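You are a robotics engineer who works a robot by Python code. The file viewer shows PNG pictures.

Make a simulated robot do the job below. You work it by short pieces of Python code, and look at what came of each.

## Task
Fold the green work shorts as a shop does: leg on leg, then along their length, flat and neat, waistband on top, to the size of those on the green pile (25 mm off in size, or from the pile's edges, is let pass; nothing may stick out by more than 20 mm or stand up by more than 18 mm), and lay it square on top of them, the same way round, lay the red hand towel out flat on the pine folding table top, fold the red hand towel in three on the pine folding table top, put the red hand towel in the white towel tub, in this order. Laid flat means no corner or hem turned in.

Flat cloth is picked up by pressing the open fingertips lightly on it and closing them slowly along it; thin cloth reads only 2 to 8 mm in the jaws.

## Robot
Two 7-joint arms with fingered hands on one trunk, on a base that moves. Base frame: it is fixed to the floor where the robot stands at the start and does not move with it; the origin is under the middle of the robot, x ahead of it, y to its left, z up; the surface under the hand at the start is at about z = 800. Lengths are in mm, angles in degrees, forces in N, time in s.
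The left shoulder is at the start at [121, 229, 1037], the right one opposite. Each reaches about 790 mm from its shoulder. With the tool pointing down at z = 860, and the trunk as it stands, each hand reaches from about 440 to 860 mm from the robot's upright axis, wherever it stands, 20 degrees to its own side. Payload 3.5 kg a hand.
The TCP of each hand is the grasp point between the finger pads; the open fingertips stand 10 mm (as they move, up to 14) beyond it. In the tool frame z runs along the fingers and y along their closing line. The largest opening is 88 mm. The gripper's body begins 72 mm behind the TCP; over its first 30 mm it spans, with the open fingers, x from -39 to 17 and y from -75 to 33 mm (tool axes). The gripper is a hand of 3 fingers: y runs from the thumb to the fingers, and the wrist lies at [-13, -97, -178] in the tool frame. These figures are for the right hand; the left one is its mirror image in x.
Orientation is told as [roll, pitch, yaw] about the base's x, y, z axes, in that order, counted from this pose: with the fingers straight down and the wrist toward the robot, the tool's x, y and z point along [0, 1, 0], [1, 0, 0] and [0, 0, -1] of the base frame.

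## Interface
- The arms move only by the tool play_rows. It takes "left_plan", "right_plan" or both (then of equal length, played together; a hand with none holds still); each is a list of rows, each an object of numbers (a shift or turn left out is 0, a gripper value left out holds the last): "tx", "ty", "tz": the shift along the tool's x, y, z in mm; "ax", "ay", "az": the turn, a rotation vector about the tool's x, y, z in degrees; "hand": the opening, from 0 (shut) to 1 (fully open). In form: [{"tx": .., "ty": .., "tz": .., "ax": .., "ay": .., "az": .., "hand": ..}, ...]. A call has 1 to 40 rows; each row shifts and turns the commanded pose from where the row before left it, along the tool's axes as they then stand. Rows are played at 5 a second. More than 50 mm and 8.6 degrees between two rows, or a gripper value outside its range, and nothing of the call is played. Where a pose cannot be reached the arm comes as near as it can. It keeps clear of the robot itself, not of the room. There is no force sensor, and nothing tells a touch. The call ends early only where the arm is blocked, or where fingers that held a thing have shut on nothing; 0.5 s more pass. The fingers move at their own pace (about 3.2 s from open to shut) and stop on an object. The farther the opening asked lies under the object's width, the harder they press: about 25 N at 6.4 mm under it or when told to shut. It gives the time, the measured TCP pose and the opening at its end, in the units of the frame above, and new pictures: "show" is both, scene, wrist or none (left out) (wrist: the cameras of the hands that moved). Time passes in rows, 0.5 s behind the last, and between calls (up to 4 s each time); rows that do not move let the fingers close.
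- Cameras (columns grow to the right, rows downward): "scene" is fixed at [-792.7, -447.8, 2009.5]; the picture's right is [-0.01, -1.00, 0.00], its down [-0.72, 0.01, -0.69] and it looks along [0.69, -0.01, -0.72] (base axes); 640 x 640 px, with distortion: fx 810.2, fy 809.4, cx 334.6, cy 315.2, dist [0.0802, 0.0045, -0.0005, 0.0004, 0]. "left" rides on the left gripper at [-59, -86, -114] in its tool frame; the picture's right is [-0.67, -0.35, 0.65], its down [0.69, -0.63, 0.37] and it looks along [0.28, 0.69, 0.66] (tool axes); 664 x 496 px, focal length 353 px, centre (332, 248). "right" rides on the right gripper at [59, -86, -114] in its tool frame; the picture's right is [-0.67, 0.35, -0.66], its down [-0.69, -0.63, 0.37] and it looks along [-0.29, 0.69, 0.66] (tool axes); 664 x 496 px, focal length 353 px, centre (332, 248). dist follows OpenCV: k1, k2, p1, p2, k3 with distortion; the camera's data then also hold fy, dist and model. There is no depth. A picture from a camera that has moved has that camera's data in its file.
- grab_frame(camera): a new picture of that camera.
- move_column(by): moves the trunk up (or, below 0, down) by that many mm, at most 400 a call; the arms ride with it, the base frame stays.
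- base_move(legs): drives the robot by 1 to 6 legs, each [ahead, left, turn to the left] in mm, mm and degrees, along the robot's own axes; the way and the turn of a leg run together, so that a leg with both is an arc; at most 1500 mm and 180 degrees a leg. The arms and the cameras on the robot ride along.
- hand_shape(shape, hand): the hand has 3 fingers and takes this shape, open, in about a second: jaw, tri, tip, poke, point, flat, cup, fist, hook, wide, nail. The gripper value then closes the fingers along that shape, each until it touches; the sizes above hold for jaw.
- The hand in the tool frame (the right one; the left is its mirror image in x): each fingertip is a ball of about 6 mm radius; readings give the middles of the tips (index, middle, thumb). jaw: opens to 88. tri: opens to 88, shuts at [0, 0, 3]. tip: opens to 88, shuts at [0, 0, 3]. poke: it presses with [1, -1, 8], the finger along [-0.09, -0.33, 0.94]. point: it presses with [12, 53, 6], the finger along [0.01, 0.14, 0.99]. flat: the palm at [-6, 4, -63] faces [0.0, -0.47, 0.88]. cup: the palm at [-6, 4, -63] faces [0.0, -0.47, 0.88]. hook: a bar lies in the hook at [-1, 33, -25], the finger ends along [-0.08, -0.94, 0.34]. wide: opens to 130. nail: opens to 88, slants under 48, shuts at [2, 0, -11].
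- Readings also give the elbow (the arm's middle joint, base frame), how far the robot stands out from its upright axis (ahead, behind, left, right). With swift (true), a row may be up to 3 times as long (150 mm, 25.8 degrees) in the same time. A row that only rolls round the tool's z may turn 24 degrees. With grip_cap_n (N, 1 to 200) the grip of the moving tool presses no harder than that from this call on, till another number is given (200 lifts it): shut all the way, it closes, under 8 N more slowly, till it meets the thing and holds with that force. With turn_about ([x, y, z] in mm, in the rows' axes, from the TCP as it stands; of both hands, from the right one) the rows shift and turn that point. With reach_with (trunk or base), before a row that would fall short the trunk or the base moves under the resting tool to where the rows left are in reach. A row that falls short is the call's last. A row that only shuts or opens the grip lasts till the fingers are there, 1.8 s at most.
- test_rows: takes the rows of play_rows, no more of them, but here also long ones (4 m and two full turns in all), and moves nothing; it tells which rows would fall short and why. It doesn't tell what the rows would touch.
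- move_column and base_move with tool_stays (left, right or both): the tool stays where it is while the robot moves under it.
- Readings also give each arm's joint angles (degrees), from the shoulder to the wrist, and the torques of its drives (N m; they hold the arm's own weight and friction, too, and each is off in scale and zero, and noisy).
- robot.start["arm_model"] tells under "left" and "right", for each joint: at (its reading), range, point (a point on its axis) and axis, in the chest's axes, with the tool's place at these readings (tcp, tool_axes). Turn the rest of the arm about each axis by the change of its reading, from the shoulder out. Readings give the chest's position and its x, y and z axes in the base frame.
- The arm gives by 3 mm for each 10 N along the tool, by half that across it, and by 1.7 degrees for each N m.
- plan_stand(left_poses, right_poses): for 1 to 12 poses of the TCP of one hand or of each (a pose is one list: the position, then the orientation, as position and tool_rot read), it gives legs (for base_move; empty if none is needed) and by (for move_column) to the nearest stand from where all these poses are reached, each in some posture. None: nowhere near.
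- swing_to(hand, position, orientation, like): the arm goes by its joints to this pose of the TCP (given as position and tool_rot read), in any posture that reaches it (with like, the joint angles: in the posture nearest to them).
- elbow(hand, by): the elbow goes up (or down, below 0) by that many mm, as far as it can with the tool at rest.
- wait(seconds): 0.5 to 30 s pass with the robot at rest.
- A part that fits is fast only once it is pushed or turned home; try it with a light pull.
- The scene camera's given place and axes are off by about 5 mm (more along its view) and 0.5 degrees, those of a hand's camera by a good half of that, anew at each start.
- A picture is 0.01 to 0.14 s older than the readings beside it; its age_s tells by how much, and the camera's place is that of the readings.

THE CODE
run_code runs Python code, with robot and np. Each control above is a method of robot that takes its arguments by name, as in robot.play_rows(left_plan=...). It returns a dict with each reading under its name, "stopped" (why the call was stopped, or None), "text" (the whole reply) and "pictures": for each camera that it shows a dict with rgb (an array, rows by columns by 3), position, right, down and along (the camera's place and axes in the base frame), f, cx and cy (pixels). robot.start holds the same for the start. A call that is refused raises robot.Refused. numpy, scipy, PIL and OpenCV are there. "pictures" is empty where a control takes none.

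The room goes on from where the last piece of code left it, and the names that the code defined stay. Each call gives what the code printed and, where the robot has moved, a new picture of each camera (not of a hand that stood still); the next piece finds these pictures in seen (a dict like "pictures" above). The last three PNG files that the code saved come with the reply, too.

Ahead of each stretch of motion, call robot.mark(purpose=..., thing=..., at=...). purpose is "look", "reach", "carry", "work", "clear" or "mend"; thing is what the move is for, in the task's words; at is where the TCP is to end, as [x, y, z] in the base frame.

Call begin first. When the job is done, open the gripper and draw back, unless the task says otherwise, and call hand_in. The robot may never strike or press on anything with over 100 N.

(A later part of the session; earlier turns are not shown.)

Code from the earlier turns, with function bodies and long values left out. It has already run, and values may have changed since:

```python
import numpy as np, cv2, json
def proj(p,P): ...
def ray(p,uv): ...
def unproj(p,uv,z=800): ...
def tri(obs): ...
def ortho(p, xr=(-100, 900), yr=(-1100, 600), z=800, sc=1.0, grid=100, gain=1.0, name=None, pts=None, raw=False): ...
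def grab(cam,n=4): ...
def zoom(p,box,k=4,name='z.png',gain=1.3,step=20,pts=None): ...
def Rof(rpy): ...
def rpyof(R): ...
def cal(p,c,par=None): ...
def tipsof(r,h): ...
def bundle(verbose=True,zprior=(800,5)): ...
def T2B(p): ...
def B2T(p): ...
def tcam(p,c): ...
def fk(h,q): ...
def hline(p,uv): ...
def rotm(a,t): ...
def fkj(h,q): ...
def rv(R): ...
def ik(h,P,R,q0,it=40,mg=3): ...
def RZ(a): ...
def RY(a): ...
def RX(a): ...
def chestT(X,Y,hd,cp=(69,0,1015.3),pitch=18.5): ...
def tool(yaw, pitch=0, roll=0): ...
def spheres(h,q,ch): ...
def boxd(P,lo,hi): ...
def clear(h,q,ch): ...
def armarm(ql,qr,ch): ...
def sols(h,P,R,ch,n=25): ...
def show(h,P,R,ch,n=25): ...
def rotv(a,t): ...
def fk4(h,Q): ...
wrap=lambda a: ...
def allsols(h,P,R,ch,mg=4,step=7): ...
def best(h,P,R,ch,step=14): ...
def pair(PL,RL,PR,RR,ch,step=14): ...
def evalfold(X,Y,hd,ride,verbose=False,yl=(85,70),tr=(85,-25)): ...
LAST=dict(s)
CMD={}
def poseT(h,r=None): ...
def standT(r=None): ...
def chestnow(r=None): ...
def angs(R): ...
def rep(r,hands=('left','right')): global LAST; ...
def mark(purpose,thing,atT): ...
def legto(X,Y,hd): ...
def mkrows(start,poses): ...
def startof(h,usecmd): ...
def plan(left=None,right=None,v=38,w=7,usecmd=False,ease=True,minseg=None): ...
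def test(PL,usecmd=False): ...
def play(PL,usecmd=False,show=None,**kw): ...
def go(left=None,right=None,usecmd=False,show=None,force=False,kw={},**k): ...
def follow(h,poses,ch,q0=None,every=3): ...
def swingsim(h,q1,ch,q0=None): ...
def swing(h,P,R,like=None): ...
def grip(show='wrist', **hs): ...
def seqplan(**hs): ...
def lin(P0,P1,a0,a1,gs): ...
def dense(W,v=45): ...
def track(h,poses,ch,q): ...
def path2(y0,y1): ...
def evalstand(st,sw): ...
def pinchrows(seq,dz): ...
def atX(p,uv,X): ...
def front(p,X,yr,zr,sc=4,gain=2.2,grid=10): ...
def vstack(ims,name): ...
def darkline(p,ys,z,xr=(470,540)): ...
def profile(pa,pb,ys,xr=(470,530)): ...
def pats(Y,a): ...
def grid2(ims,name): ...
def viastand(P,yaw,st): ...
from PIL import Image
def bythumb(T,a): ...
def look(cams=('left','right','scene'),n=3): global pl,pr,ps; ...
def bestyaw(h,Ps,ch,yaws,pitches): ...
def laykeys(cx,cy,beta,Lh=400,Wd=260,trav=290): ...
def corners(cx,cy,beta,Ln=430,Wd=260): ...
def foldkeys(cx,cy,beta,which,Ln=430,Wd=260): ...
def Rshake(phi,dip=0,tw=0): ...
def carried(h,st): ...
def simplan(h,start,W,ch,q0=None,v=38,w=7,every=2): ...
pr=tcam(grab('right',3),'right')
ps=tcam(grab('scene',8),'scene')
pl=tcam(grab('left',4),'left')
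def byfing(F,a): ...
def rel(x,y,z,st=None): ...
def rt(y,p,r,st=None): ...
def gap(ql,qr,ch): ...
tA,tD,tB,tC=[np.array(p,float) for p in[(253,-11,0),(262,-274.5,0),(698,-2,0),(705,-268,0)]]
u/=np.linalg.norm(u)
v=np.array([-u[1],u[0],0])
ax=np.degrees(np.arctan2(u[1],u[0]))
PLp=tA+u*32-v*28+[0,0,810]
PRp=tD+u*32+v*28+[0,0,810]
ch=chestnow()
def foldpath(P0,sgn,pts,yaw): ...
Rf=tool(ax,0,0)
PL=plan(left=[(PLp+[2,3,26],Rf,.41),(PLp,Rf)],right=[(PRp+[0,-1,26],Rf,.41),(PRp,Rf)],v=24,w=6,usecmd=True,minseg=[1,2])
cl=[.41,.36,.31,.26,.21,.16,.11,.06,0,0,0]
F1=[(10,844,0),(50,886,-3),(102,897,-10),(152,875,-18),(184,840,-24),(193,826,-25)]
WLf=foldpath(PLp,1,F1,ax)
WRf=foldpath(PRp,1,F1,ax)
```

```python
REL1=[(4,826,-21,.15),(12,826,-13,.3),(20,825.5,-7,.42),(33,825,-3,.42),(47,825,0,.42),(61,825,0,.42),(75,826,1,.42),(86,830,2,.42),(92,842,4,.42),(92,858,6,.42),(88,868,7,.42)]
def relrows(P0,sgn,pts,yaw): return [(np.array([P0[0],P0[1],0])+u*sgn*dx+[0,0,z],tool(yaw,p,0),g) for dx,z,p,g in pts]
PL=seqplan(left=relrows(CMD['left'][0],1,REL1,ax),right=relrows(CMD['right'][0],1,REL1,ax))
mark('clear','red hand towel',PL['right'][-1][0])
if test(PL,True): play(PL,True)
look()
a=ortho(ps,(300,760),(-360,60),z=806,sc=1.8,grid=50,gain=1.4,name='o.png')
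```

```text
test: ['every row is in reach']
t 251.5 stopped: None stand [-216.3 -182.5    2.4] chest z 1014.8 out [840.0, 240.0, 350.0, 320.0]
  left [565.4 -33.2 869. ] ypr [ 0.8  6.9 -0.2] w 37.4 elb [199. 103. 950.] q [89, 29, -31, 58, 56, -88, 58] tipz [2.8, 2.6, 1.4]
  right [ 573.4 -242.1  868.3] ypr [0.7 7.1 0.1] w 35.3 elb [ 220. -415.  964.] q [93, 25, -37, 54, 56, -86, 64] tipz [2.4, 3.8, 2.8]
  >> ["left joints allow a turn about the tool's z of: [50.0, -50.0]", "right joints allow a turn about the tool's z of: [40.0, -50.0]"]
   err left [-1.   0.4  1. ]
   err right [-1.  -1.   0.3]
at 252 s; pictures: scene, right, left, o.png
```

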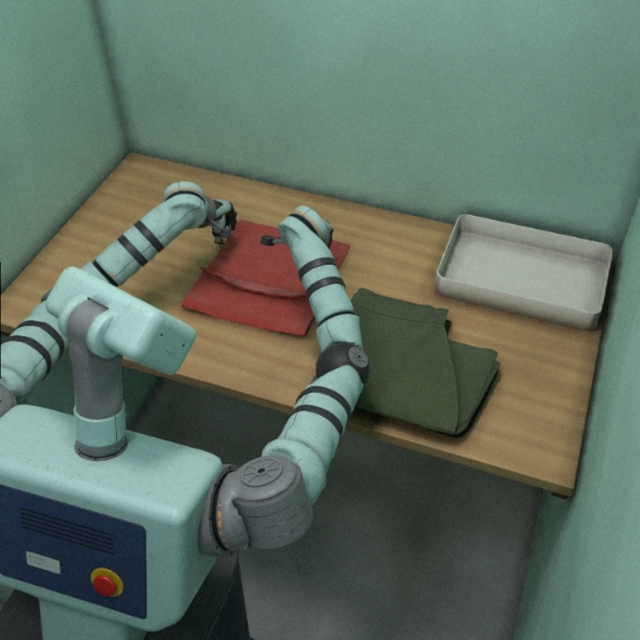

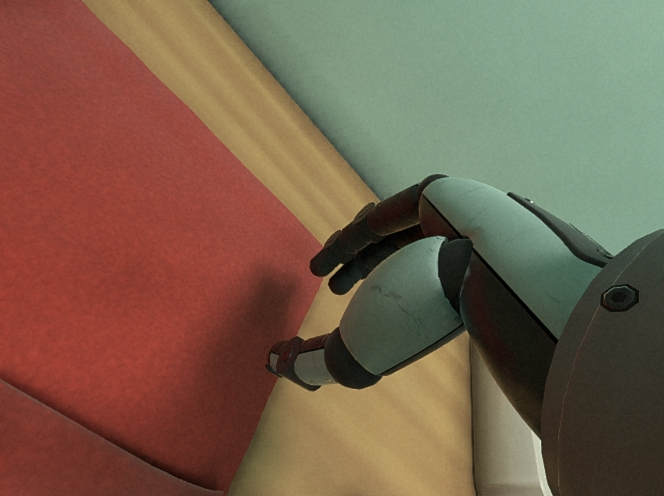

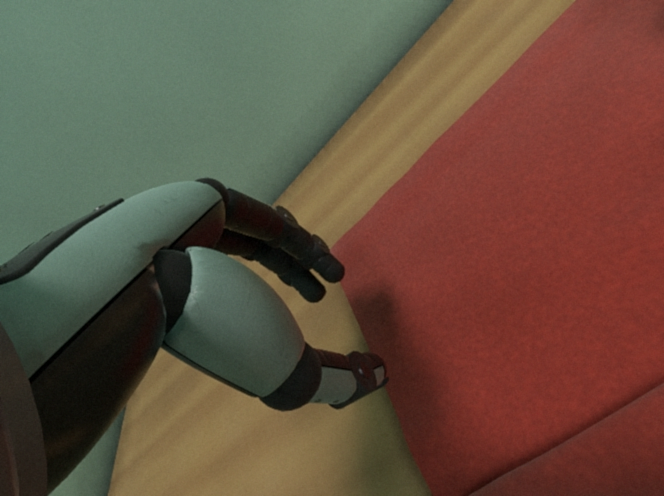

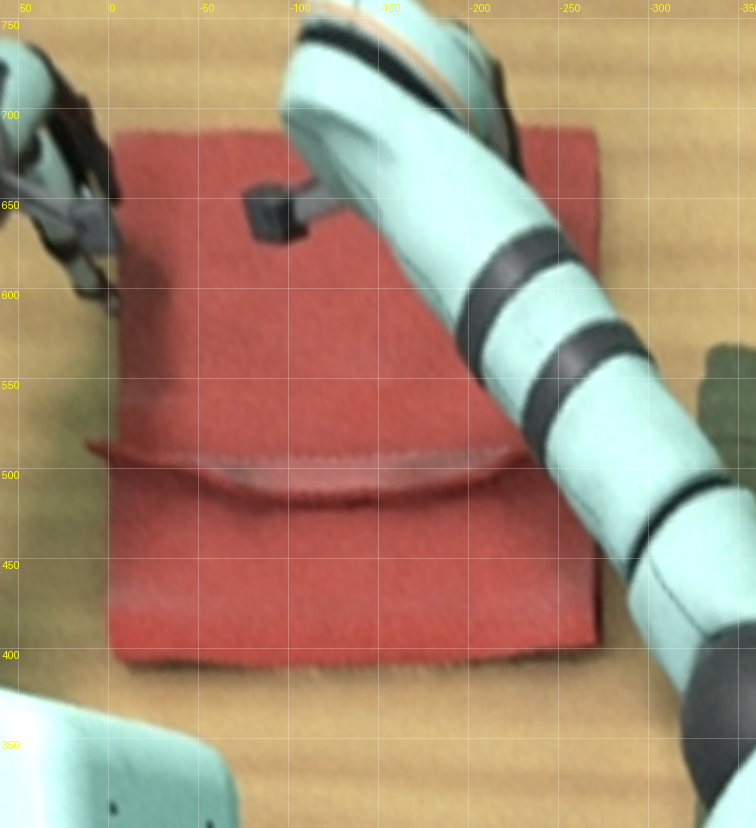

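```python
look(n=6)
a=ortho(ps,(350,720),(-330,40),z=806,sc=2.2,grid=50,gain=1.5,name='o.png')
zoom(ps,(160,220,360,350),k=6,name='z1.png',gain=1.5,step=10)
zoom(pr,(0,300,330,496),k=3,name='z3.png',gain=1.6)
```

```text
at 252 s; pictures: o.png, z1.png, z3.png
```

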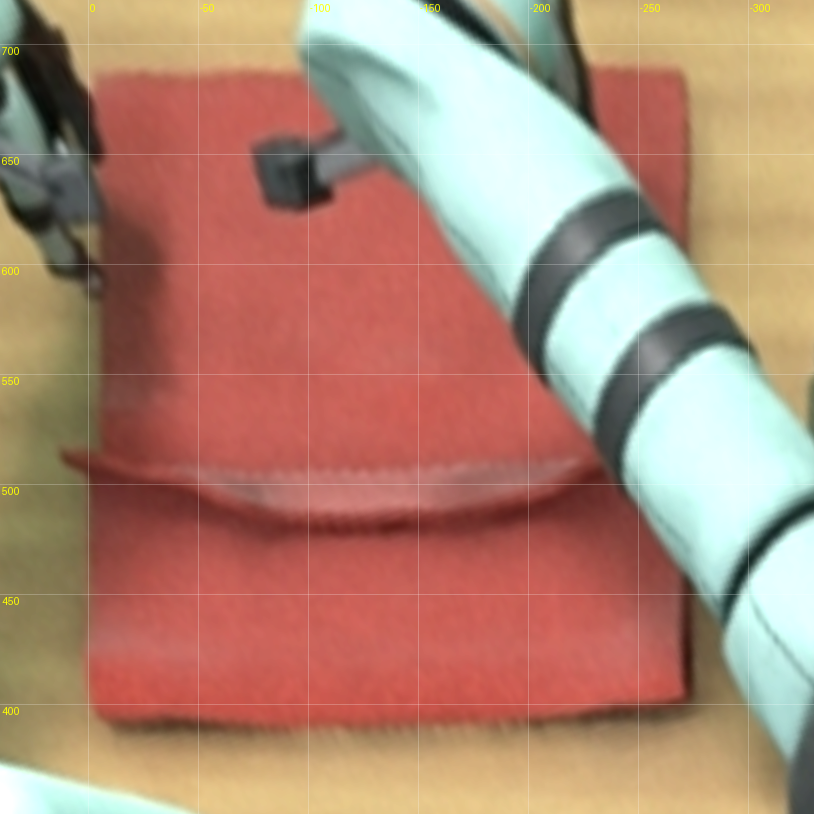

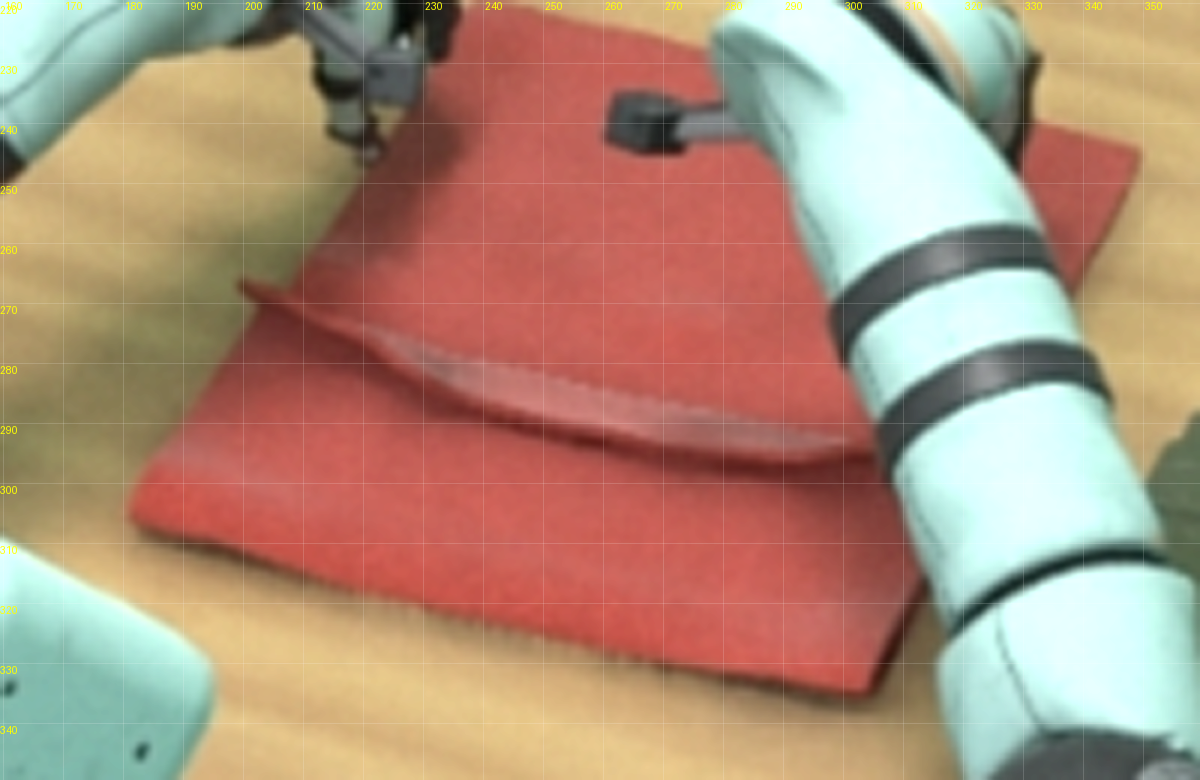

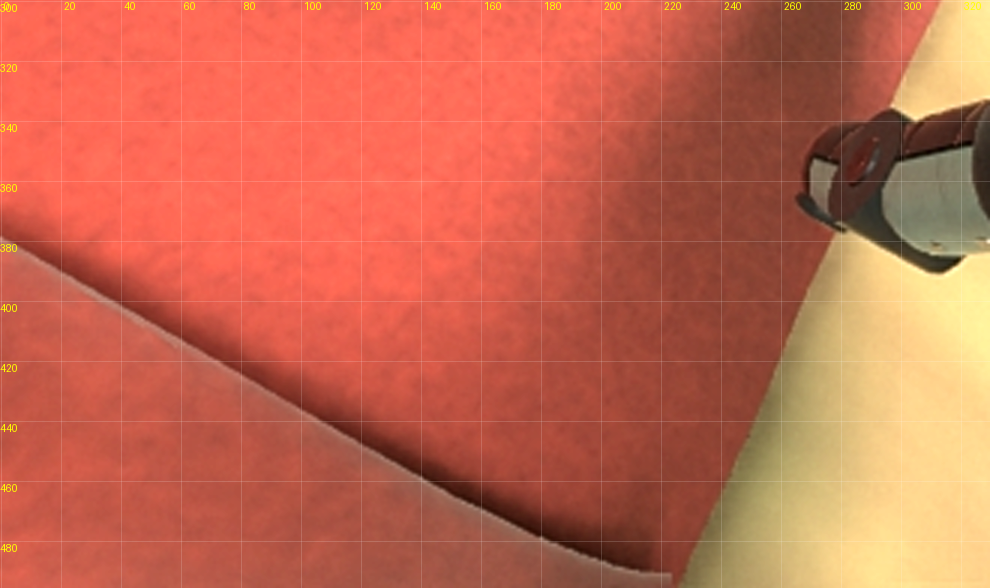

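```python
for p,uvs in[(pr,[(0,378),(100,437),(215,490)]),(pl,[(470,495),(560,441),(664,383)])]:
    print([unproj(p,uv,820).round().tolist() for uv in uvs])
for z in(820,826,832): print(z,[unproj(ps,uv,z).round().tolist() for uv in[(235,286),(262,293),(288,296.5),(199,267)]])
print('front',[unproj(ps,uv,824).round().tolist() for uv in[(240,279.5),(265,285.5),(288,290.5)]])
ch=chestnow()
TP=[(470,868),(447,836),(450,823),(470,826),(490,833),(510,832),(528,823),(548,821)]
WS={}
for h,yy,yw in(('left',-84,-22),('right',-192,22)):
    th=np.array(LAST[h+'_fingertips'][2]);R=tool(ax+yw,25,0)
    WS[h]=[(np.array([x+(-137-yy)*0.03,yy+(x-480)*0.017,z])-R@th,R) for x,z in TP]
PL=plan(**WS,v=30,w=7,usecmd=True,minseg=[1,1.5,1.2,1.5,1.5,1.5,1.5,1.5])
Ql,_=track('left',PL['left'],ch,np.array(LAST['left_joint angles']));Qr,_=track('right',PL['right'],ch,np.array(LAST['right_joint angles']))
print([round(gap(a,b,ch)) for a,b in zip(Ql,Qr)])
follow('left',PL['left'],ch);follow('right',PL['right'],ch)
print(test(PL,True))
```

```text
[[504.0, -177.0, 820.0], [505.0, -213.0, 820.0], [511.0, -261.0, 820.0]]
[[501.0, -29.0, 820.0], [502.0, -68.0, 820.0], [501.0, -104.0, 820.0]]
820 [[472.0, -92.0, 820.0], [471.0, -153.0, 820.0], [480.0, -207.0, 820.0], [499.0, 4.0, 820.0]]
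826 [[466.0, -95.0, 826.0], [466.0, -156.0, 826.0], [474.0, -210.0, 826.0], [493.0, 1.0, 826.0]]
832 [[461.0, -98.0, 832.0], [461.0, -158.0, 832.0], [469.0, -212.0, 832.0], [488.0, -3.0, 832.0]]
front [[489.0, -96.0, 824.0], [490.0, -152.0, 824.0], [492.0, -202.0, 824.0]]
[33, 18, 10, 17, 33, 33, 33, 33, 33, 33, 33, 33, 33, 33, 33, 33]
0 [556. -45. 872.] [ 87.  29. -31.  64.  55. -87.  58.] 0 [199. 110. 938.] [208.  82. 124.]
3 [502. -90. 880.] [ 75.  34. -31.  90.  52. -78.  55.] 0 [171. 153. 891.] [165.  51. 141.]
6 [468. -93. 838.] [ 65.  36. -32.  99.  45. -72.  53.] 0 [140. 176. 854.] [142.  44. 146.]
9 [503. -92. 844.] [ 70.  35. -33.  90.  47. -66.  48.] 0 [156. 162. 870.] [156.  45. 143.]
12 [541. -91. 838.] [ 74.  32. -34.  77.  47. -59.  41.] 0 [170. 144. 884.] [174.  46. 137.]
15 [567. -91. 833.] [ 78.  30. -35.  68.  49. -53.  35.] 0 [181. 128. 896.] [190.  50. 131.]
0 [ 563. -229.  872.] [ 91.  26. -37.  59.  55. -86.  64.] 0 [ 222. -420.  953.] [274.  94. 112.]
3 [ 506. -186.  882.] [ 80.  32. -38.  87.  49. -79.  63.] 0 [ 204. -467.  909.] [312.  54. 130.]
6 [ 471. -184.  839.] [ 71.  34. -40.  97.  42. -73.  63.] 0 [ 180. -491.  872.] [288.  30. 137.]
9 [ 506. -184.  845.] [ 75.  33. -40.  87.  43. -67.  58.] 0 [ 192. -478.  888.] [301.  38. 134.]
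12 [ 544. -183.  840.] [ 80.  30. -42.  75.  43. -59.  51.] 0 [ 202. -459.  902.] [302.  47. 127.]
15 [ 571. -183.  835.] [ 83.  28. -43.  65.  45. -52.  46.] 0 [ 209. -442.  913.] [276.  56. 121.]
test: ['every row is in reach']
True
at 252 s; pictures: scene
```

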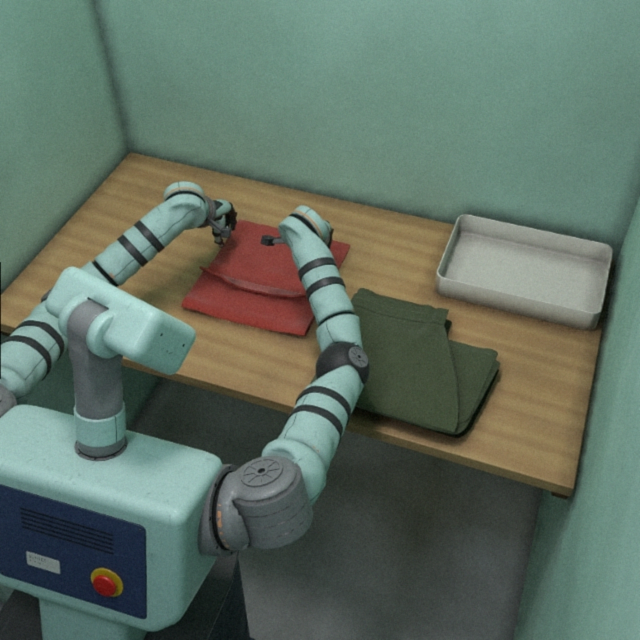

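```python
for h,s_ in(('left',1),('right',-1)):
    WS[h][0]=(WS[h][0][0]+[0,s_*12,0],WS[h][0][1])
PL=plan(**WS,v=30,w=7,usecmd=True,minseg=[1,1.5,1.2,1.5,1.5,1.5,1.5,1.5])
Ql,_=track('left',PL['left'],ch,np.array(LAST['left_joint angles']));Qr,_=track('right',PL['right'],ch,np.array(LAST['right_joint angles']))
print([round(gap(a,b,ch)) for a,b in zip(Ql,Qr)])
mark('mend','red hand towel',WS['right'][-1][0])
if test(PL,True): play(PL,True)
look()
zoom(ps,(160,200,360,350),k=6,name='z1.png',gain=1.5,step=10)
```

```text
[43, 42, 44, 50, 52, 34, 33, 33, 33, 33, 33, 33, 33, 33, 33, 33]
test: ['every row is in reach']
t 255.8 stopped: None stand [-216.3 -182.5    2.4] chest z 1015.5 out [820.0, 240.0, 370.0, 350.0]
  left [567.2 -91.  834.2] ypr [-21.2  25.1   0.1] w 37.4 elb [176. 126. 895.] q [77, 30, -33, 69, 48, -54, 35] tipz [2.8, 2.6, 1.4]
  right [ 570.5 -183.   835. ] ypr [22.7 25.   0.1] w 35.3 elb [ 204. -443.  912.] q [82, 27, -41, 66, 44, -54, 46] tipz [2.4, 3.8, 2.8]
  >> ["left joints allow a turn about the tool's z of: [60.0, -90.0]", "right joints allow a turn about the tool's z of: [80.0, -50.0]"]
   err left [-0.3 -0.1  1.2]
   err right [-0.2 -0.5  0.3]
at 256 s; pictures: scene, right, left, z1.png
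```

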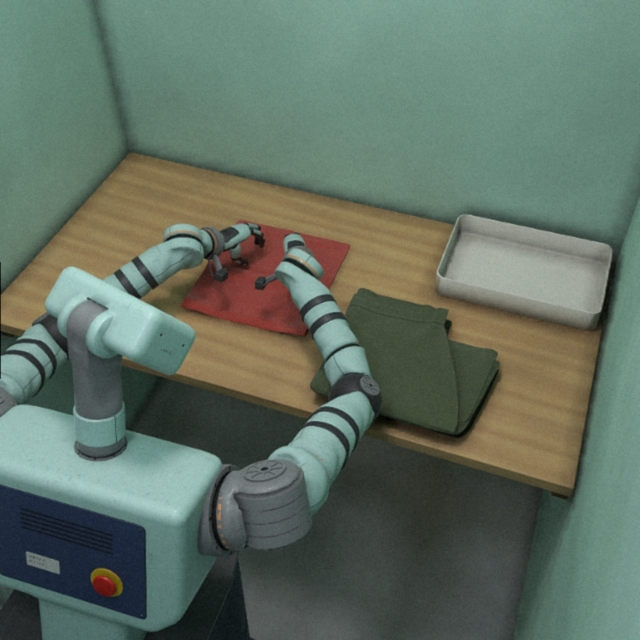

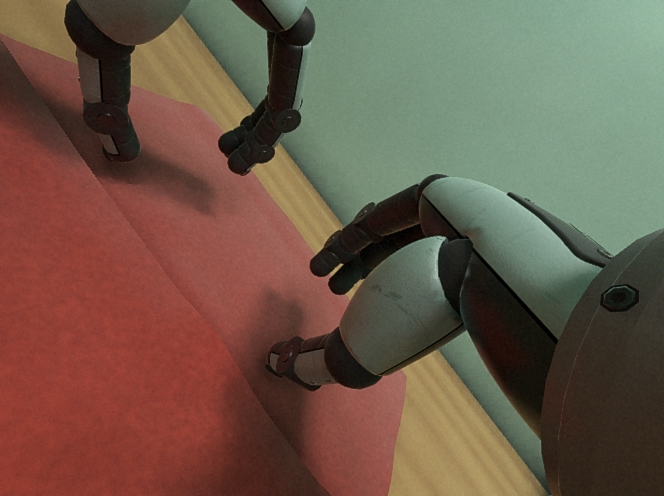

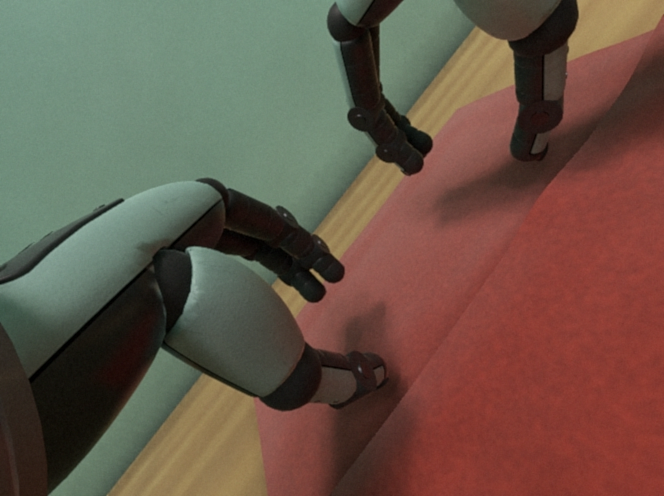

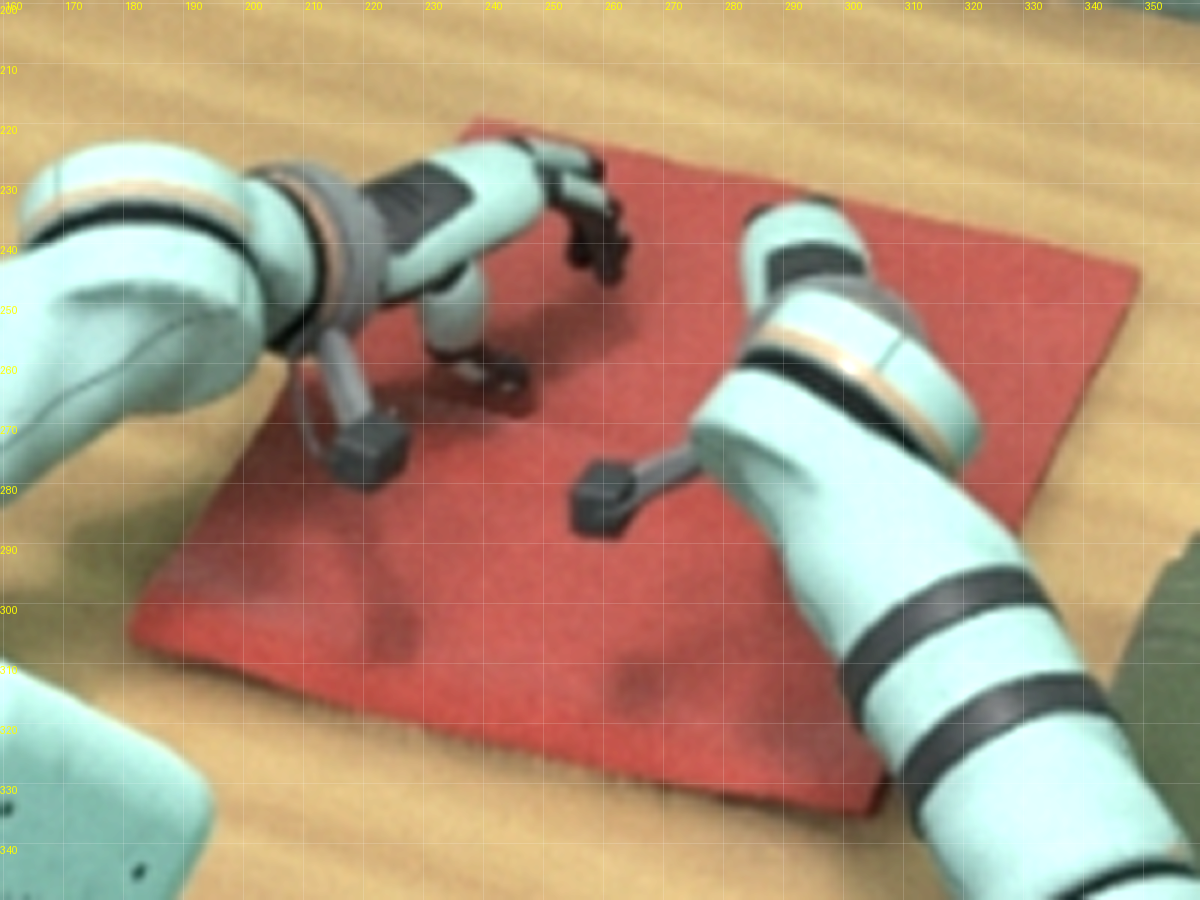

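```python
print('flap edge',[unproj(pr,uv,809).round().tolist() for uv in[(2,38),(90,170),(160,268),(232,355),(330,494)]],[unproj(pl,uv,809).round().tolist() for uv in[(662,18),(590,135),(510,245),(410,385),(335,494)]])
print('far',unproj(ps,(238.5,219.5),804.5),unproj(ps,(349.3,244.5),804.5),unproj(pr,(406,377),804.5),unproj(pl,(458,108),804.5),unproj(pr,(197,104),804.5))
print('fold',[unproj(ps,uv,806).round().tolist() for uv in[(181.5,306),(220,318),(262,327.5),(304,335.5)]])
a=ortho(pl,(440,720),(-330,40),z=807,sc=2,grid=50,gain=1.8);b=ortho(pr,(440,720),(-330,40),z=807,sc=2,grid=50,gain=1.8)
im=Image.new('RGB',(a.size[0]*2,a.size[1]));im.paste(a,(0,0));im.paste(b,(a.size[0],0));im.save('o.png')
```

```text
flap edge [[537.0, -17.0, 809.0], [535.0, -88.0, 809.0], [536.0, -136.0, 809.0], [541.0, -179.0, 809.0], [542.0, -242.0, 809.0]] [[548.0, -275.0, 809.0], [541.0, -209.0, 809.0], [540.0, -154.0, 809.0], [539.0, -88.0, 809.0], [537.0, -42.0, 809.0]]
far [685.5984331  -1.9905435 804.5      ] [ 688.85318493 -268.91315252  804.5       ] [ 690.67817664 -269.43904727  804.5       ] [ 691.57228955 -272.41656304  804.5       ] [681.42085971   3.38596638 804.5       ]
fold [[394.0, -5.0, 806.0], [390.0, -94.0, 806.0], [394.0, -185.0, 806.0], [402.0, -272.0, 806.0]]
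at 256 s; pictures: o.png
```

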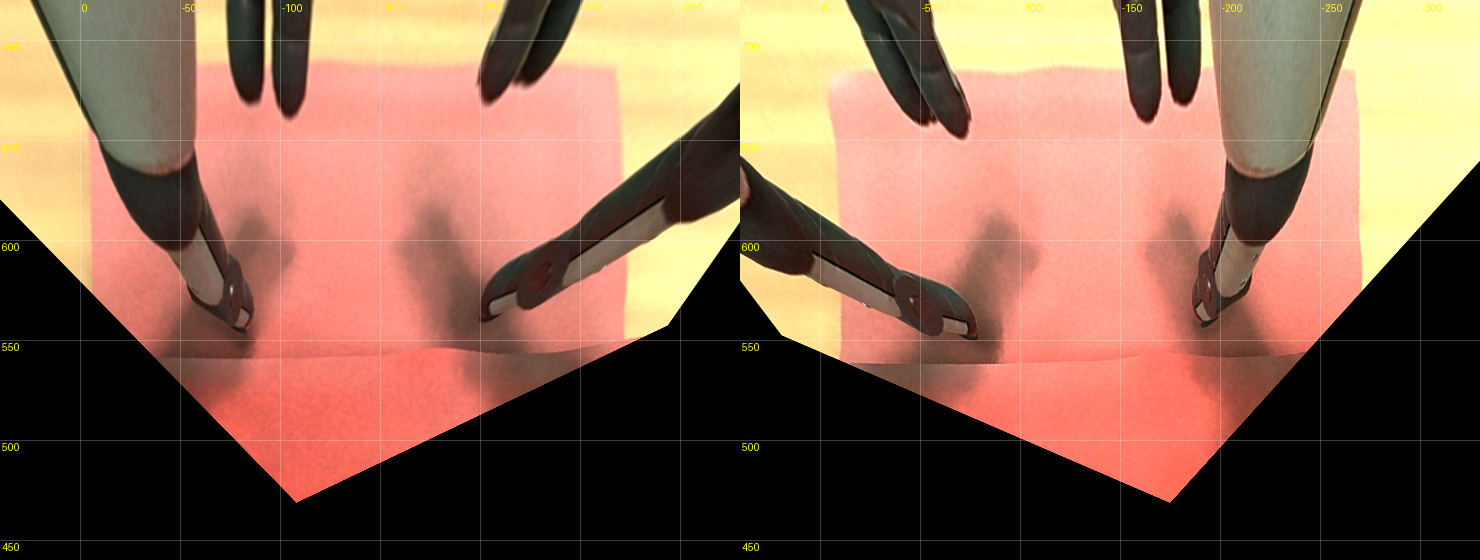

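```python
st=standT();S4=(st[0]+111,st[1]+4.6,st[2]);ch=chestnow();ch4=chestT(*S4)
P2={'left':np.array([660,-47,810.]),'right':np.array([662,-225,810.])};Y2={'left':ax-5,'right':ax+5}
off=np.array([S4[0]-st[0],S4[1]-st[1],0])
def shortsgap(h,q,ch):
    C,r=spheres(h,q,ch);C=np.vstack([C]+[(C[i]+C[i+1])/2 for i in range(7)]);r=np.concatenate([r,[(r[i]+r[i+1])/2 for i in range(7)]])
    return (boxd(C,np.array([247,-655,800]),np.array([530,-338,850]))-r).min()
def simall(h,start,W,ch,q0,v=25,w=6):
    old=CMD.get(h);CMD[h]=start
    PL=plan(**{h:W},v=v,w=w,usecmd=True)
    if old is None: CMD.pop(h)
    else: CMD[h]=old
    Q,E=track(h,PL[h],ch,np.array(q0,float))
    print(h,'E',round(E),'q',Q[-1].round(),'elb',spheres(h,Q[-1],ch)[0][3].round(),'min wall/table/body',np.round(np.min([clear(h,q,ch) for q in Q],0)),'shorts',round(min(shortsgap(h,q,ch) for q in Q)))
    return Q
for pe in (42,30):
  F2=[(10,846,2),(52,892,8),(104,905,16),(156,884,pe*.7),(191,850,pe*.95),(201,834,pe)]
  for h in('left','right'):
    Hv=(P2[h]-off+[0,0,45],tool(Y2[h],0,0))
    Q=simall(h,poseT(h),[Hv],ch,LAST[h+'_joint angles'])
    Q=simall(h,(Hv[0]+off,Hv[1]),[(P2[h],Hv[1])]+foldpath(P2[h],-1,F2,Y2[h]),ch4,Q[-1])
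```

```text
left E 0 q [ 90.  26. -31.  53.  63. -91.  53.] elb [205.  89. 954.] min wall/table/body [195.  51. 115.] shorts 222
left E 0 q [ 48.  42. -42. 131.  10. -90.  91.] elb [170. 229. 810.] min wall/table/body [ 89. -16. 112.] shorts 217
right E 0 q [ 93.  24. -37.  52.  64. -90.  59.] elb [ 224. -407.  965.] min wall/table/body [277.  58. 107.] shorts 20
right E 0 q [  58.   41.  -53.  129.   14. -104.  105.] elb [ 238. -538.  834.] min wall/table/body [169. -26. 108.] shorts -55
left E 0 q [ 90.  26. -31.  53.  63. -91.  53.] elb [205.  89. 954.] min wall/table/body [195.  51. 115.] shorts 222
left E 0 q [  53.   41.  -37.  130.   32. -102.   89.] elb [193. 219. 822.] min wall/table/body [ 99. -17. 112.] shorts 219
right E 0 q [ 93.  24. -37.  52.  64. -90.  59.] elb [ 224. -407.  965.] min wall/table/body [277.  58. 107.] shorts 20
right E 0 q [  61.   40.  -47.  128.   35. -111.  103.] elb [ 253. -528.  845.] min wall/table/body [169. -15. 108.] shorts -55
at 256 s; pictures: none, as the robot has not moved
```

```python
def withelbow(h,P,R,ch,ez,qref):
    Sx=allsols(h,P,R,ch,step=3);Sx=[q for q in Sx if q[5]<0]
    return min(Sx,key=lambda q:abs(spheres(h,q,ch)[0][3][2]-ez)+0.05*np.abs(q-qref).sum())
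for ez in(1010,1050,1090):
 for pe in (40,30):
  print('--',ez,pe)
  F2=[(10,846,2),(52,892,8),(104,905,16),(156,884,pe*.7),(191,850,pe*.95),(201,834,pe)]
  for h in('left','right'):
    R=tool(Y2[h],0,0);q=withelbow(h,P2[h]+[0,0,45],R,ch4,ez,np.array(LAST[h+'_joint angles']))
    Q=simall(h,(P2[h]+[0,0,45],R),[(P2[h],R)]+foldpath(P2[h],-1,F2,Y2[h]),ch4,q)
```

```text
-- 1010 40
left E 0 q [  75.   58.  -71.  132.   23. -100.  122.] elb [231. 258. 935.] min wall/table/body [ 60.  39. 116.] shorts 217
right E 0 q [  80.   51.  -75.  130.   29. -111.  130.] elb [ 288. -547.  935.] min wall/table/body [169.  39. 110.] shorts 21
-- 1010 30
left E 0 q [ 80.  59. -69. 131.  39. -98. 119.] elb [240. 257. 959.] min wall/table/body [ 61.  57. 116.] shorts 219
right E 0 q [  84.   53.  -73.  129.   44. -109.  127.] elb [ 295. -546.  958.] min wall/table/body [169.  57. 110.] shorts 50
-- 1050 40
left E 0 q [  98.   60.  -98.  132.   28. -102.  143.] elb [ 261.  239. 1022.] min wall/table/body [ 78.  39. 112.] shorts 217
right E 0 q [ 103.   52. -100.  130.   38. -113.  152.] elb [ 314. -518. 1029.] min wall/table/body [169.  39. 105.] shorts 41
-- 1050 30
left E 0 q [104.  62. -97. 131.  40. -94. 137.] elb [ 259.  238. 1049.] min wall/table/body [ 79.  56. 112.] shorts 219
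right E 0 q [ 108.   54.  -99.  129.   47. -103.  145.] elb [ 311. -520. 1057.] min wall/table/body [169.  56. 105.] shorts 65
-- 1090 40
left E 0 q [ 124.   50. -127.  131.   34. -103.  168.] elb [ 280.  171. 1118.] min wall/table/body [143.  39. 102.] shorts 217
right E 0 q [ 120.   46. -120.  129.   44. -112.  169.] elb [ 319. -470. 1099.] min wall/table/body [169.  39.  97.] shorts 50
-- 1090 30
left E 0 q [ 131.   52. -128.  130.   39.  -86.  159.] elb [ 268.  170. 1149.] min wall/table/body [145.  56. 102.] shorts 219
right E 0 q [ 132.   45. -126.  128.   48.  -92.  165.] elb [ 304. -451. 1153.] min wall/table/body [169.  56.  97.] shorts 65
at 256 s; pictures: none, as the robot has not moved
```

```python
mark('reach','red hand towel',P2['right'])
go(left=[(P2['left']-off+[0,0,42],tool(Y2['left'],0,0),.41)],right=[(P2['right']-off+[0,0,42],tool(Y2['right'],0,0),.41)],v=30,w=7,usecmd=True)
rep(robot.elbow(hand='right',by=75),['right']);rep(robot.elbow(hand='left',by=75),['left'])
rep(robot.base_move(legs=[legto(*S4)]));CMD.clear()
look()
a=ortho(pl,(520,720),(-330,40),z=804.5,sc=2,grid=50,gain=1.4);b=ortho(pr,(520,720),(-330,40),z=804.5,sc=2,grid=50,gain=1.4)
im=Image.new('RGB',(a.size[0]*2,a.size[1]));im.paste(a,(0,0));im.paste(b,(a.size[0],0));im.save('o.png')
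```

```text
test: ['every row is in reach']
t 257.7 stopped: None stand [-216.3 -182.5    2.4] chest z 1015.8 out [820.0, 240.0, 340.0, 320.0]
  left [548.7 -51.7 853.6] ypr [-3.8  0.3  0. ] w 36.4 elb [201.  94. 955.] q [90, 27, -32, 56, 64, -91, 54] tipz [3.1, 2.4, 2.5]
  right [ 550.6 -229.6  852.5] ypr [ 6. -0.  0.] w 35.3 elb [ 220. -410.  964.] q [93, 24, -37, 53, 64, -91, 60] tipz [2.4, 2.4, 3.5]
  >> ["left joints allow a turn about the tool's z of: [40.0, -50.0]", "right joints allow a turn about the tool's z of: [40.0, -50.0]"]
   err left [-0.3 -0.1  1.6]
   err right [-0.4  0.   0.5]
t 259.0 stopped: None stand [-216.3 -182.5    2.4] chest z 1015.9 out [820.0, 240.0, 340.0, 330.0]
  right [ 550.6 -229.9  852.5] ypr [ 6. -0.  0.] w 35.3 elb [ 224. -431. 1043.] q [109, 34, -80, 54, 90, -70, 65] tipz [2.4, 2.4, 3.5]
t 260.4 stopped: None stand [-216.3 -182.5    2.4] chest z 1015.5 out [820.0, 240.0, 360.0, 330.0]
  left [548.9 -52.  853.3] ypr [-3.8  0.3  0.1] w 36.4 elb [ 203.  121. 1033.] q [105, 39, -75, 56, 89, -71, 60] tipz [3.1, 2.4, 2.5]
t 262.1 stopped: None stand [-100.5 -182.3    1.8] chest z 1015.4 out [820.0, 250.0, 360.0, 330.0]
  left [659.8 -48.1 851.5] ypr [-3.8  0.2 -0. ] w 36.4 elb [ 313.  124. 1032.] q [105, 39, -74, 56, 89, -71, 60] tipz [3.1, 2.4, 2.5]
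  right [ 661.3 -225.9  851.1] ypr [ 5.9 -0.2  0. ] w 35.3 elb [ 334. -427. 1042.] q [109, 34, -80, 54, 90, -70, 65] tipz [2.4, 2.4, 3.5]
at 262 s; pictures: scene, right, left, o.png
```

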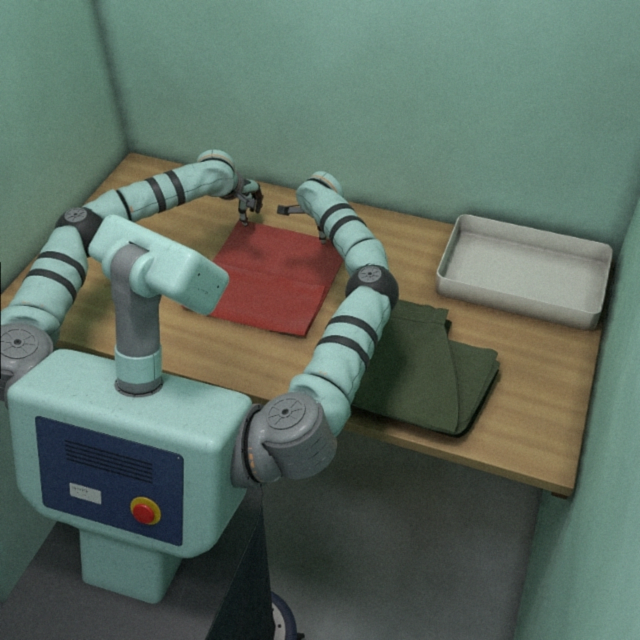

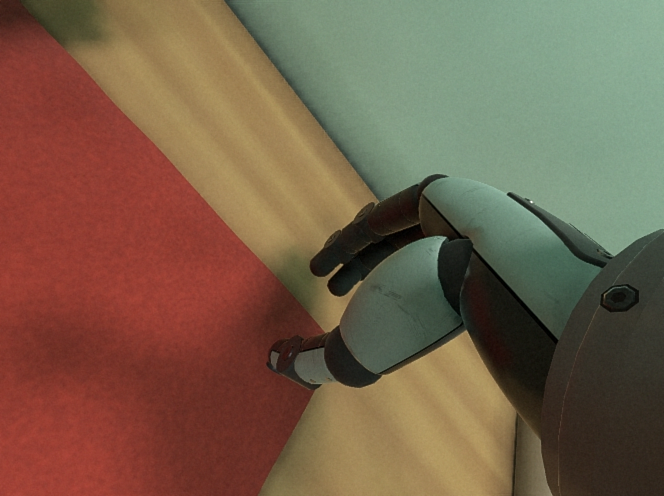

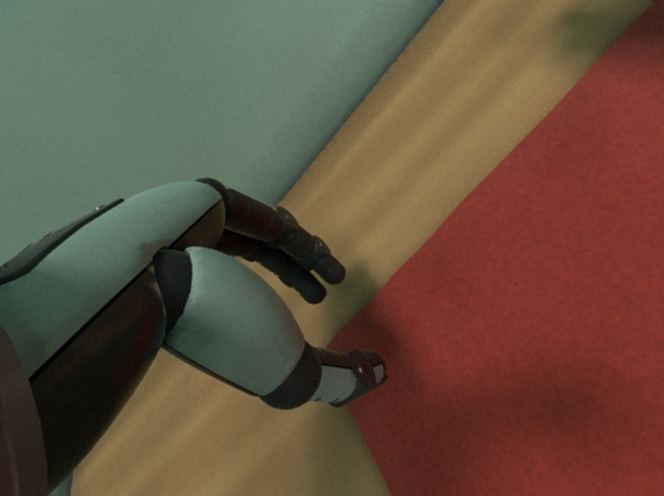

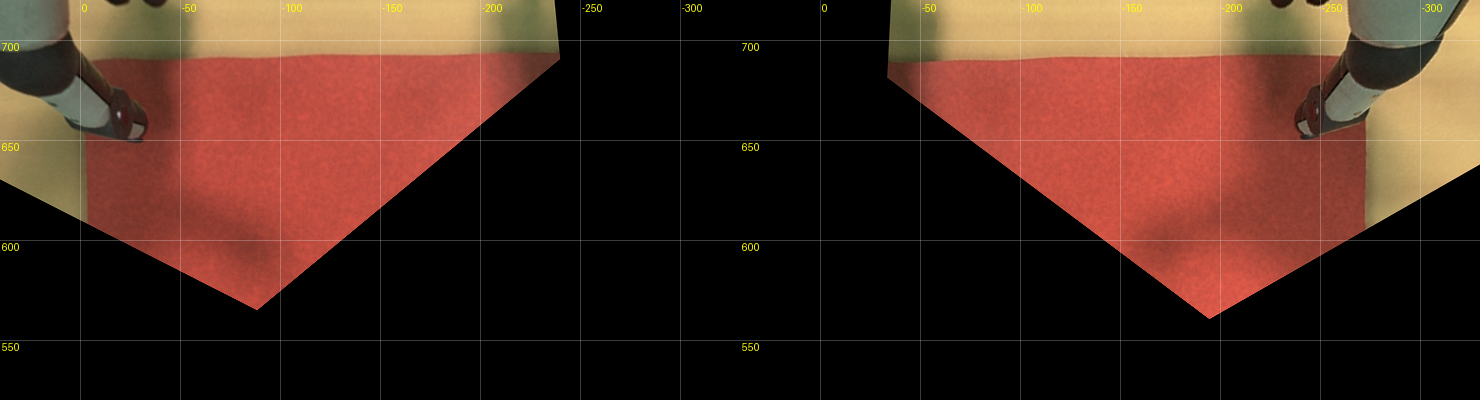

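```python
P2={'left':np.array([662.5,-48,809.5]),'right':np.array([665,-226,809.5])}
R2={h:tool(Y2[h],0,0) for h in P2}
mark('reach','red hand towel',P2['right'])
PL=plan(left=[(P2['left'],R2['left'])],right=[(P2['right'],R2['right'])],v=16,w=6)
cl=[.41,.36,.31,.26,.21,.16,.11,.06,0,0,0]
for h in PL: PL[h]+=[(P2[h],R2[h],g) for g in cl]
if test(PL): play(PL)
look()
zoom(pl,(220,150,560,440),k=3,name='z2.png',gain=1.7)
zoom(pr,(100,100,464,440),k=3,name='z3.png',gain=1.7)
a=ortho(ps,(340,760),(-340,40),z=806,sc=2,grid=50,gain=1.4,name='o.png')
```

```text
test: ['every row is in reach']
t 266.2 stopped: None stand [-100.6 -182.2    1.8] chest z 1015.8 out [810.0, 250.0, 350.0, 330.0]
  left [661.5 -47.6 812.1] ypr [-3.8  0.4 -0. ] w 6.8 elb [ 314.  119. 1010.] q [101, 36, -75, 54, 85, -66, 59] tipz [2.2, 3.1, -0.4]
  right [ 663.8 -226.2  811.9] ypr [6.  0.1 0. ] w 6.8 elb [ 335. -421. 1019.] q [105, 32, -80, 51, 87, -66, 64] tipz [2.7, 3.4, -0.4]
  >> ["left joints allow a turn about the tool's z of: [40.0, -50.0]", "right joints allow a turn about the tool's z of: [40.0, -40.0]"]
   err left [-1.   0.4  2.6]
   err right [-1.2 -0.2  2.4]
at 266 s; pictures: scene, right, left, z2.png, z3.png, o.png
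```

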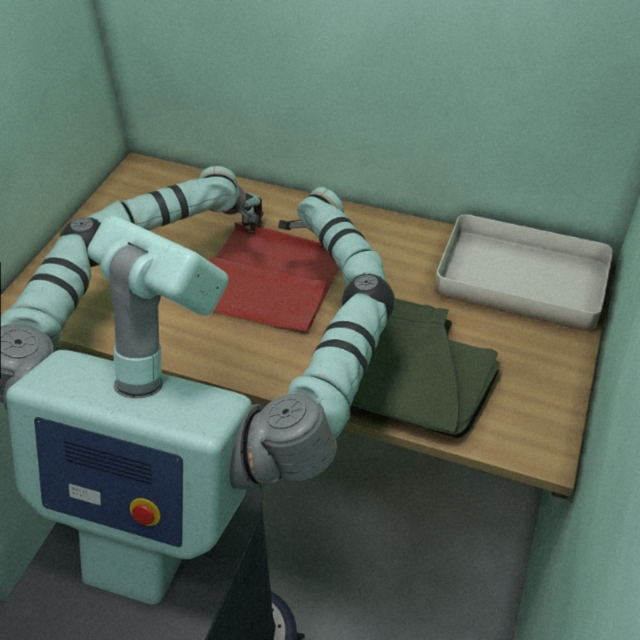

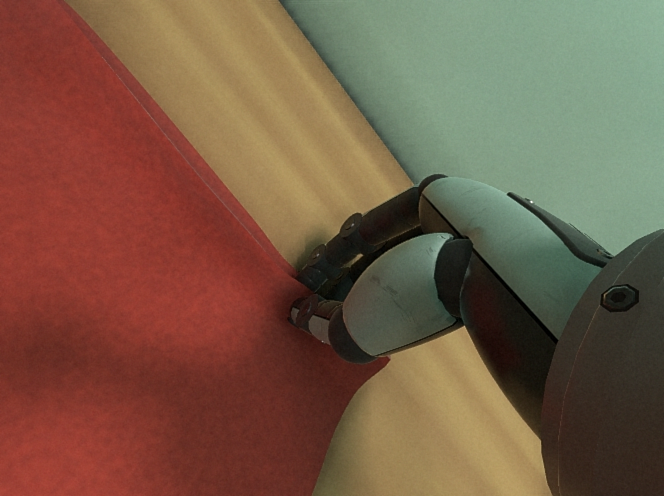

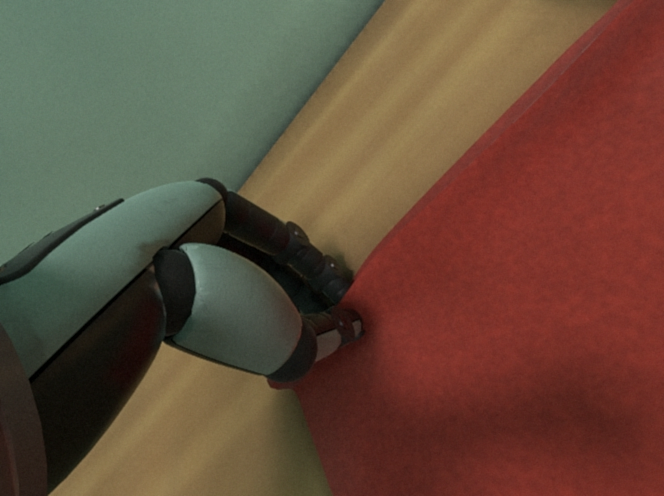

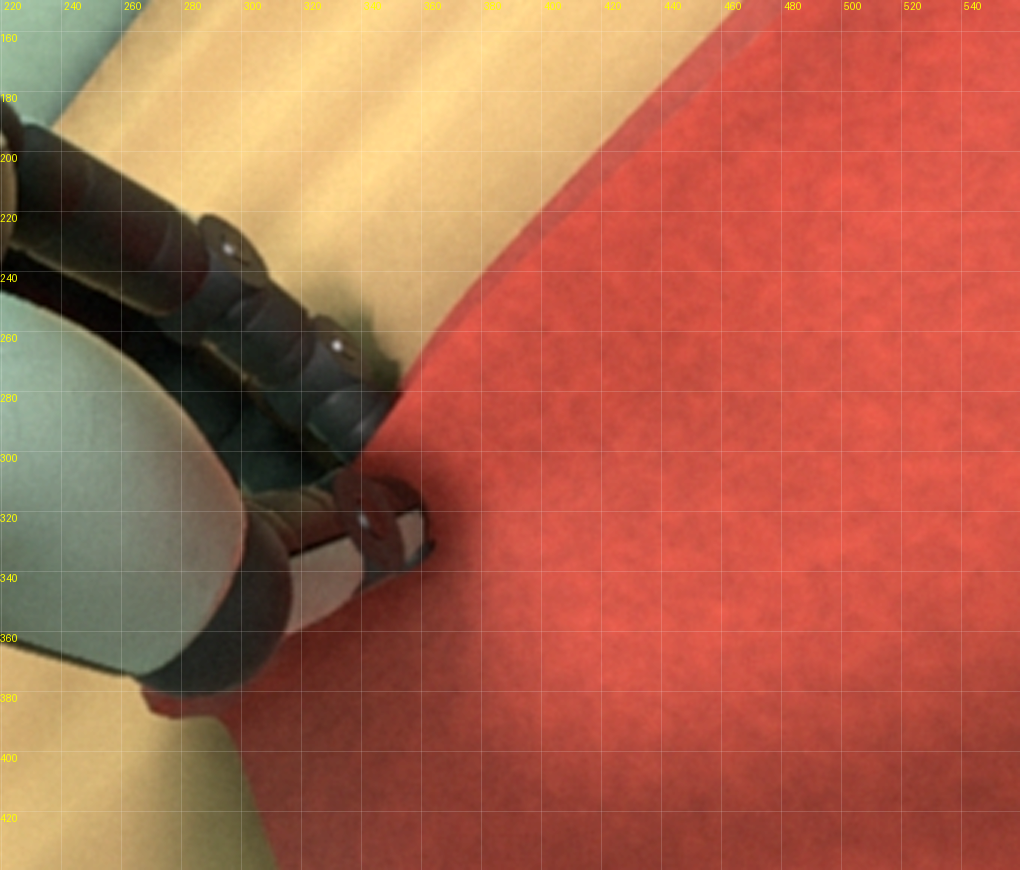

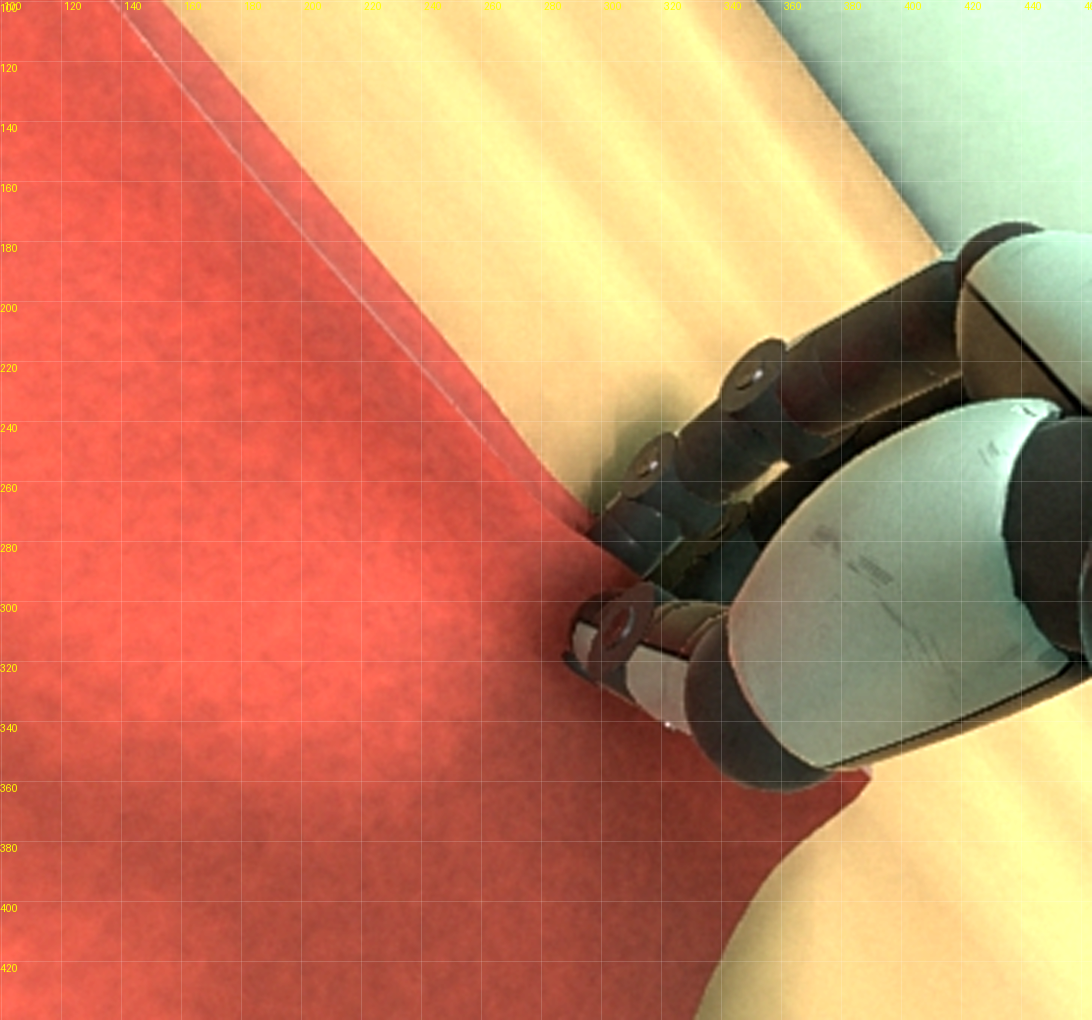

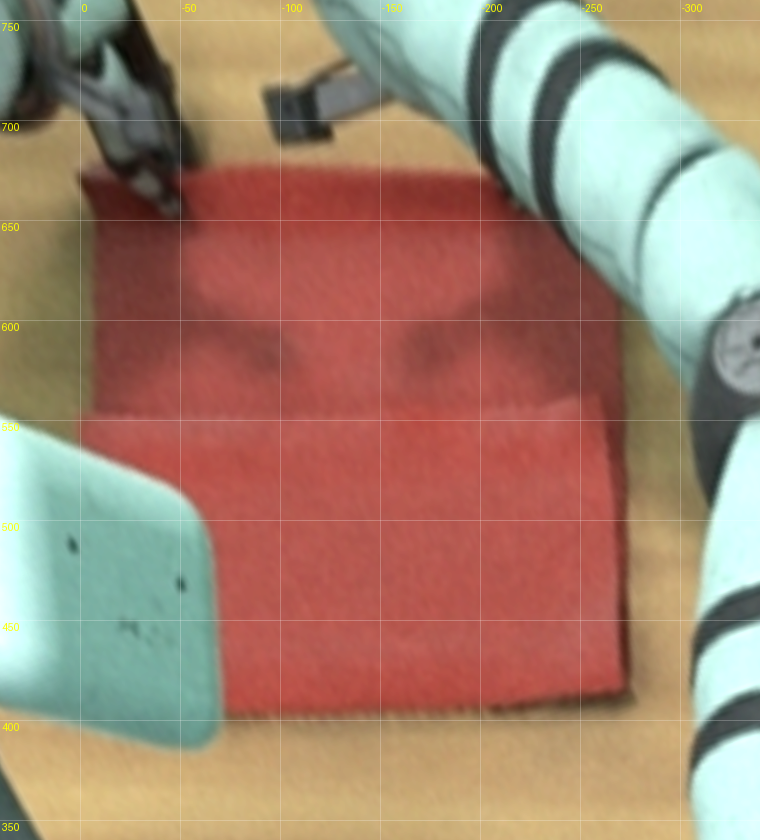

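```python
ch=chestnow()
def F2of(dx): return [(10,844,2),(50,886,8),(103,899,16),(155,880,25),(dx-10,848,33),(dx,833,35)]
W2f={h:foldpath(P2[h],-1,F2of(dx),Y2[h]) for h,dx in(('left',206),('right',200))}
for h in W2f: simall(h,CMD[h],W2f[h],ch,LAST[h+'_joint angles'])
mark('work','red hand towel',W2f['right'][-1][0])
go(**W2f,v=22,w=6,usecmd=True)
look()
a=ortho(ps,(340,760),(-340,40),z=810,sc=2,grid=50,gain=1.4,name='o.png')
```

```text
left E 0 q [  88.   61.  -83.  133.   32. -100.  131.] elb [252. 253. 988.] min wall/table/body [ 65.  50. 120.] shorts 217
right E 0 q [  98.   53.  -92.  129.   40. -108.  142.] elb [ 309. -533. 1013.] min wall/table/body [169.  50. 107.] shorts 49
test: ['every row is in reach']
t 270.3 stopped: None stand [-100.6 -182.2    1.8] chest z 1015.2 out [590.0, 250.0, 490.0, 440.0]
  left [455.4 -51.9 833. ] ypr [-4.1 35.1  0.1] w 4.0 elb [248. 252. 988.] q [87, 62, -82, 134, 32, -101, 131] tipz [2.6, 3.3, 1.3]
  right [ 463.7 -229.6  833. ] ypr [ 6.2 35.1 -0. ] w 4.7 elb [ 307. -535. 1011.] q [98, 53, -91, 130, 40, -109, 142] tipz [4.3, 2.5, 0.3]
  >> ["left joints allow a turn about the tool's z of: [320.0, -90.0]", "right joints allow a turn about the tool's z of: [90.0, -230.0]"]
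   err left [-1.1 -0.3  0. ]
   err right [-1.3 -0.1  0. ]
at 270 s; pictures: scene, right, left, o.png
```

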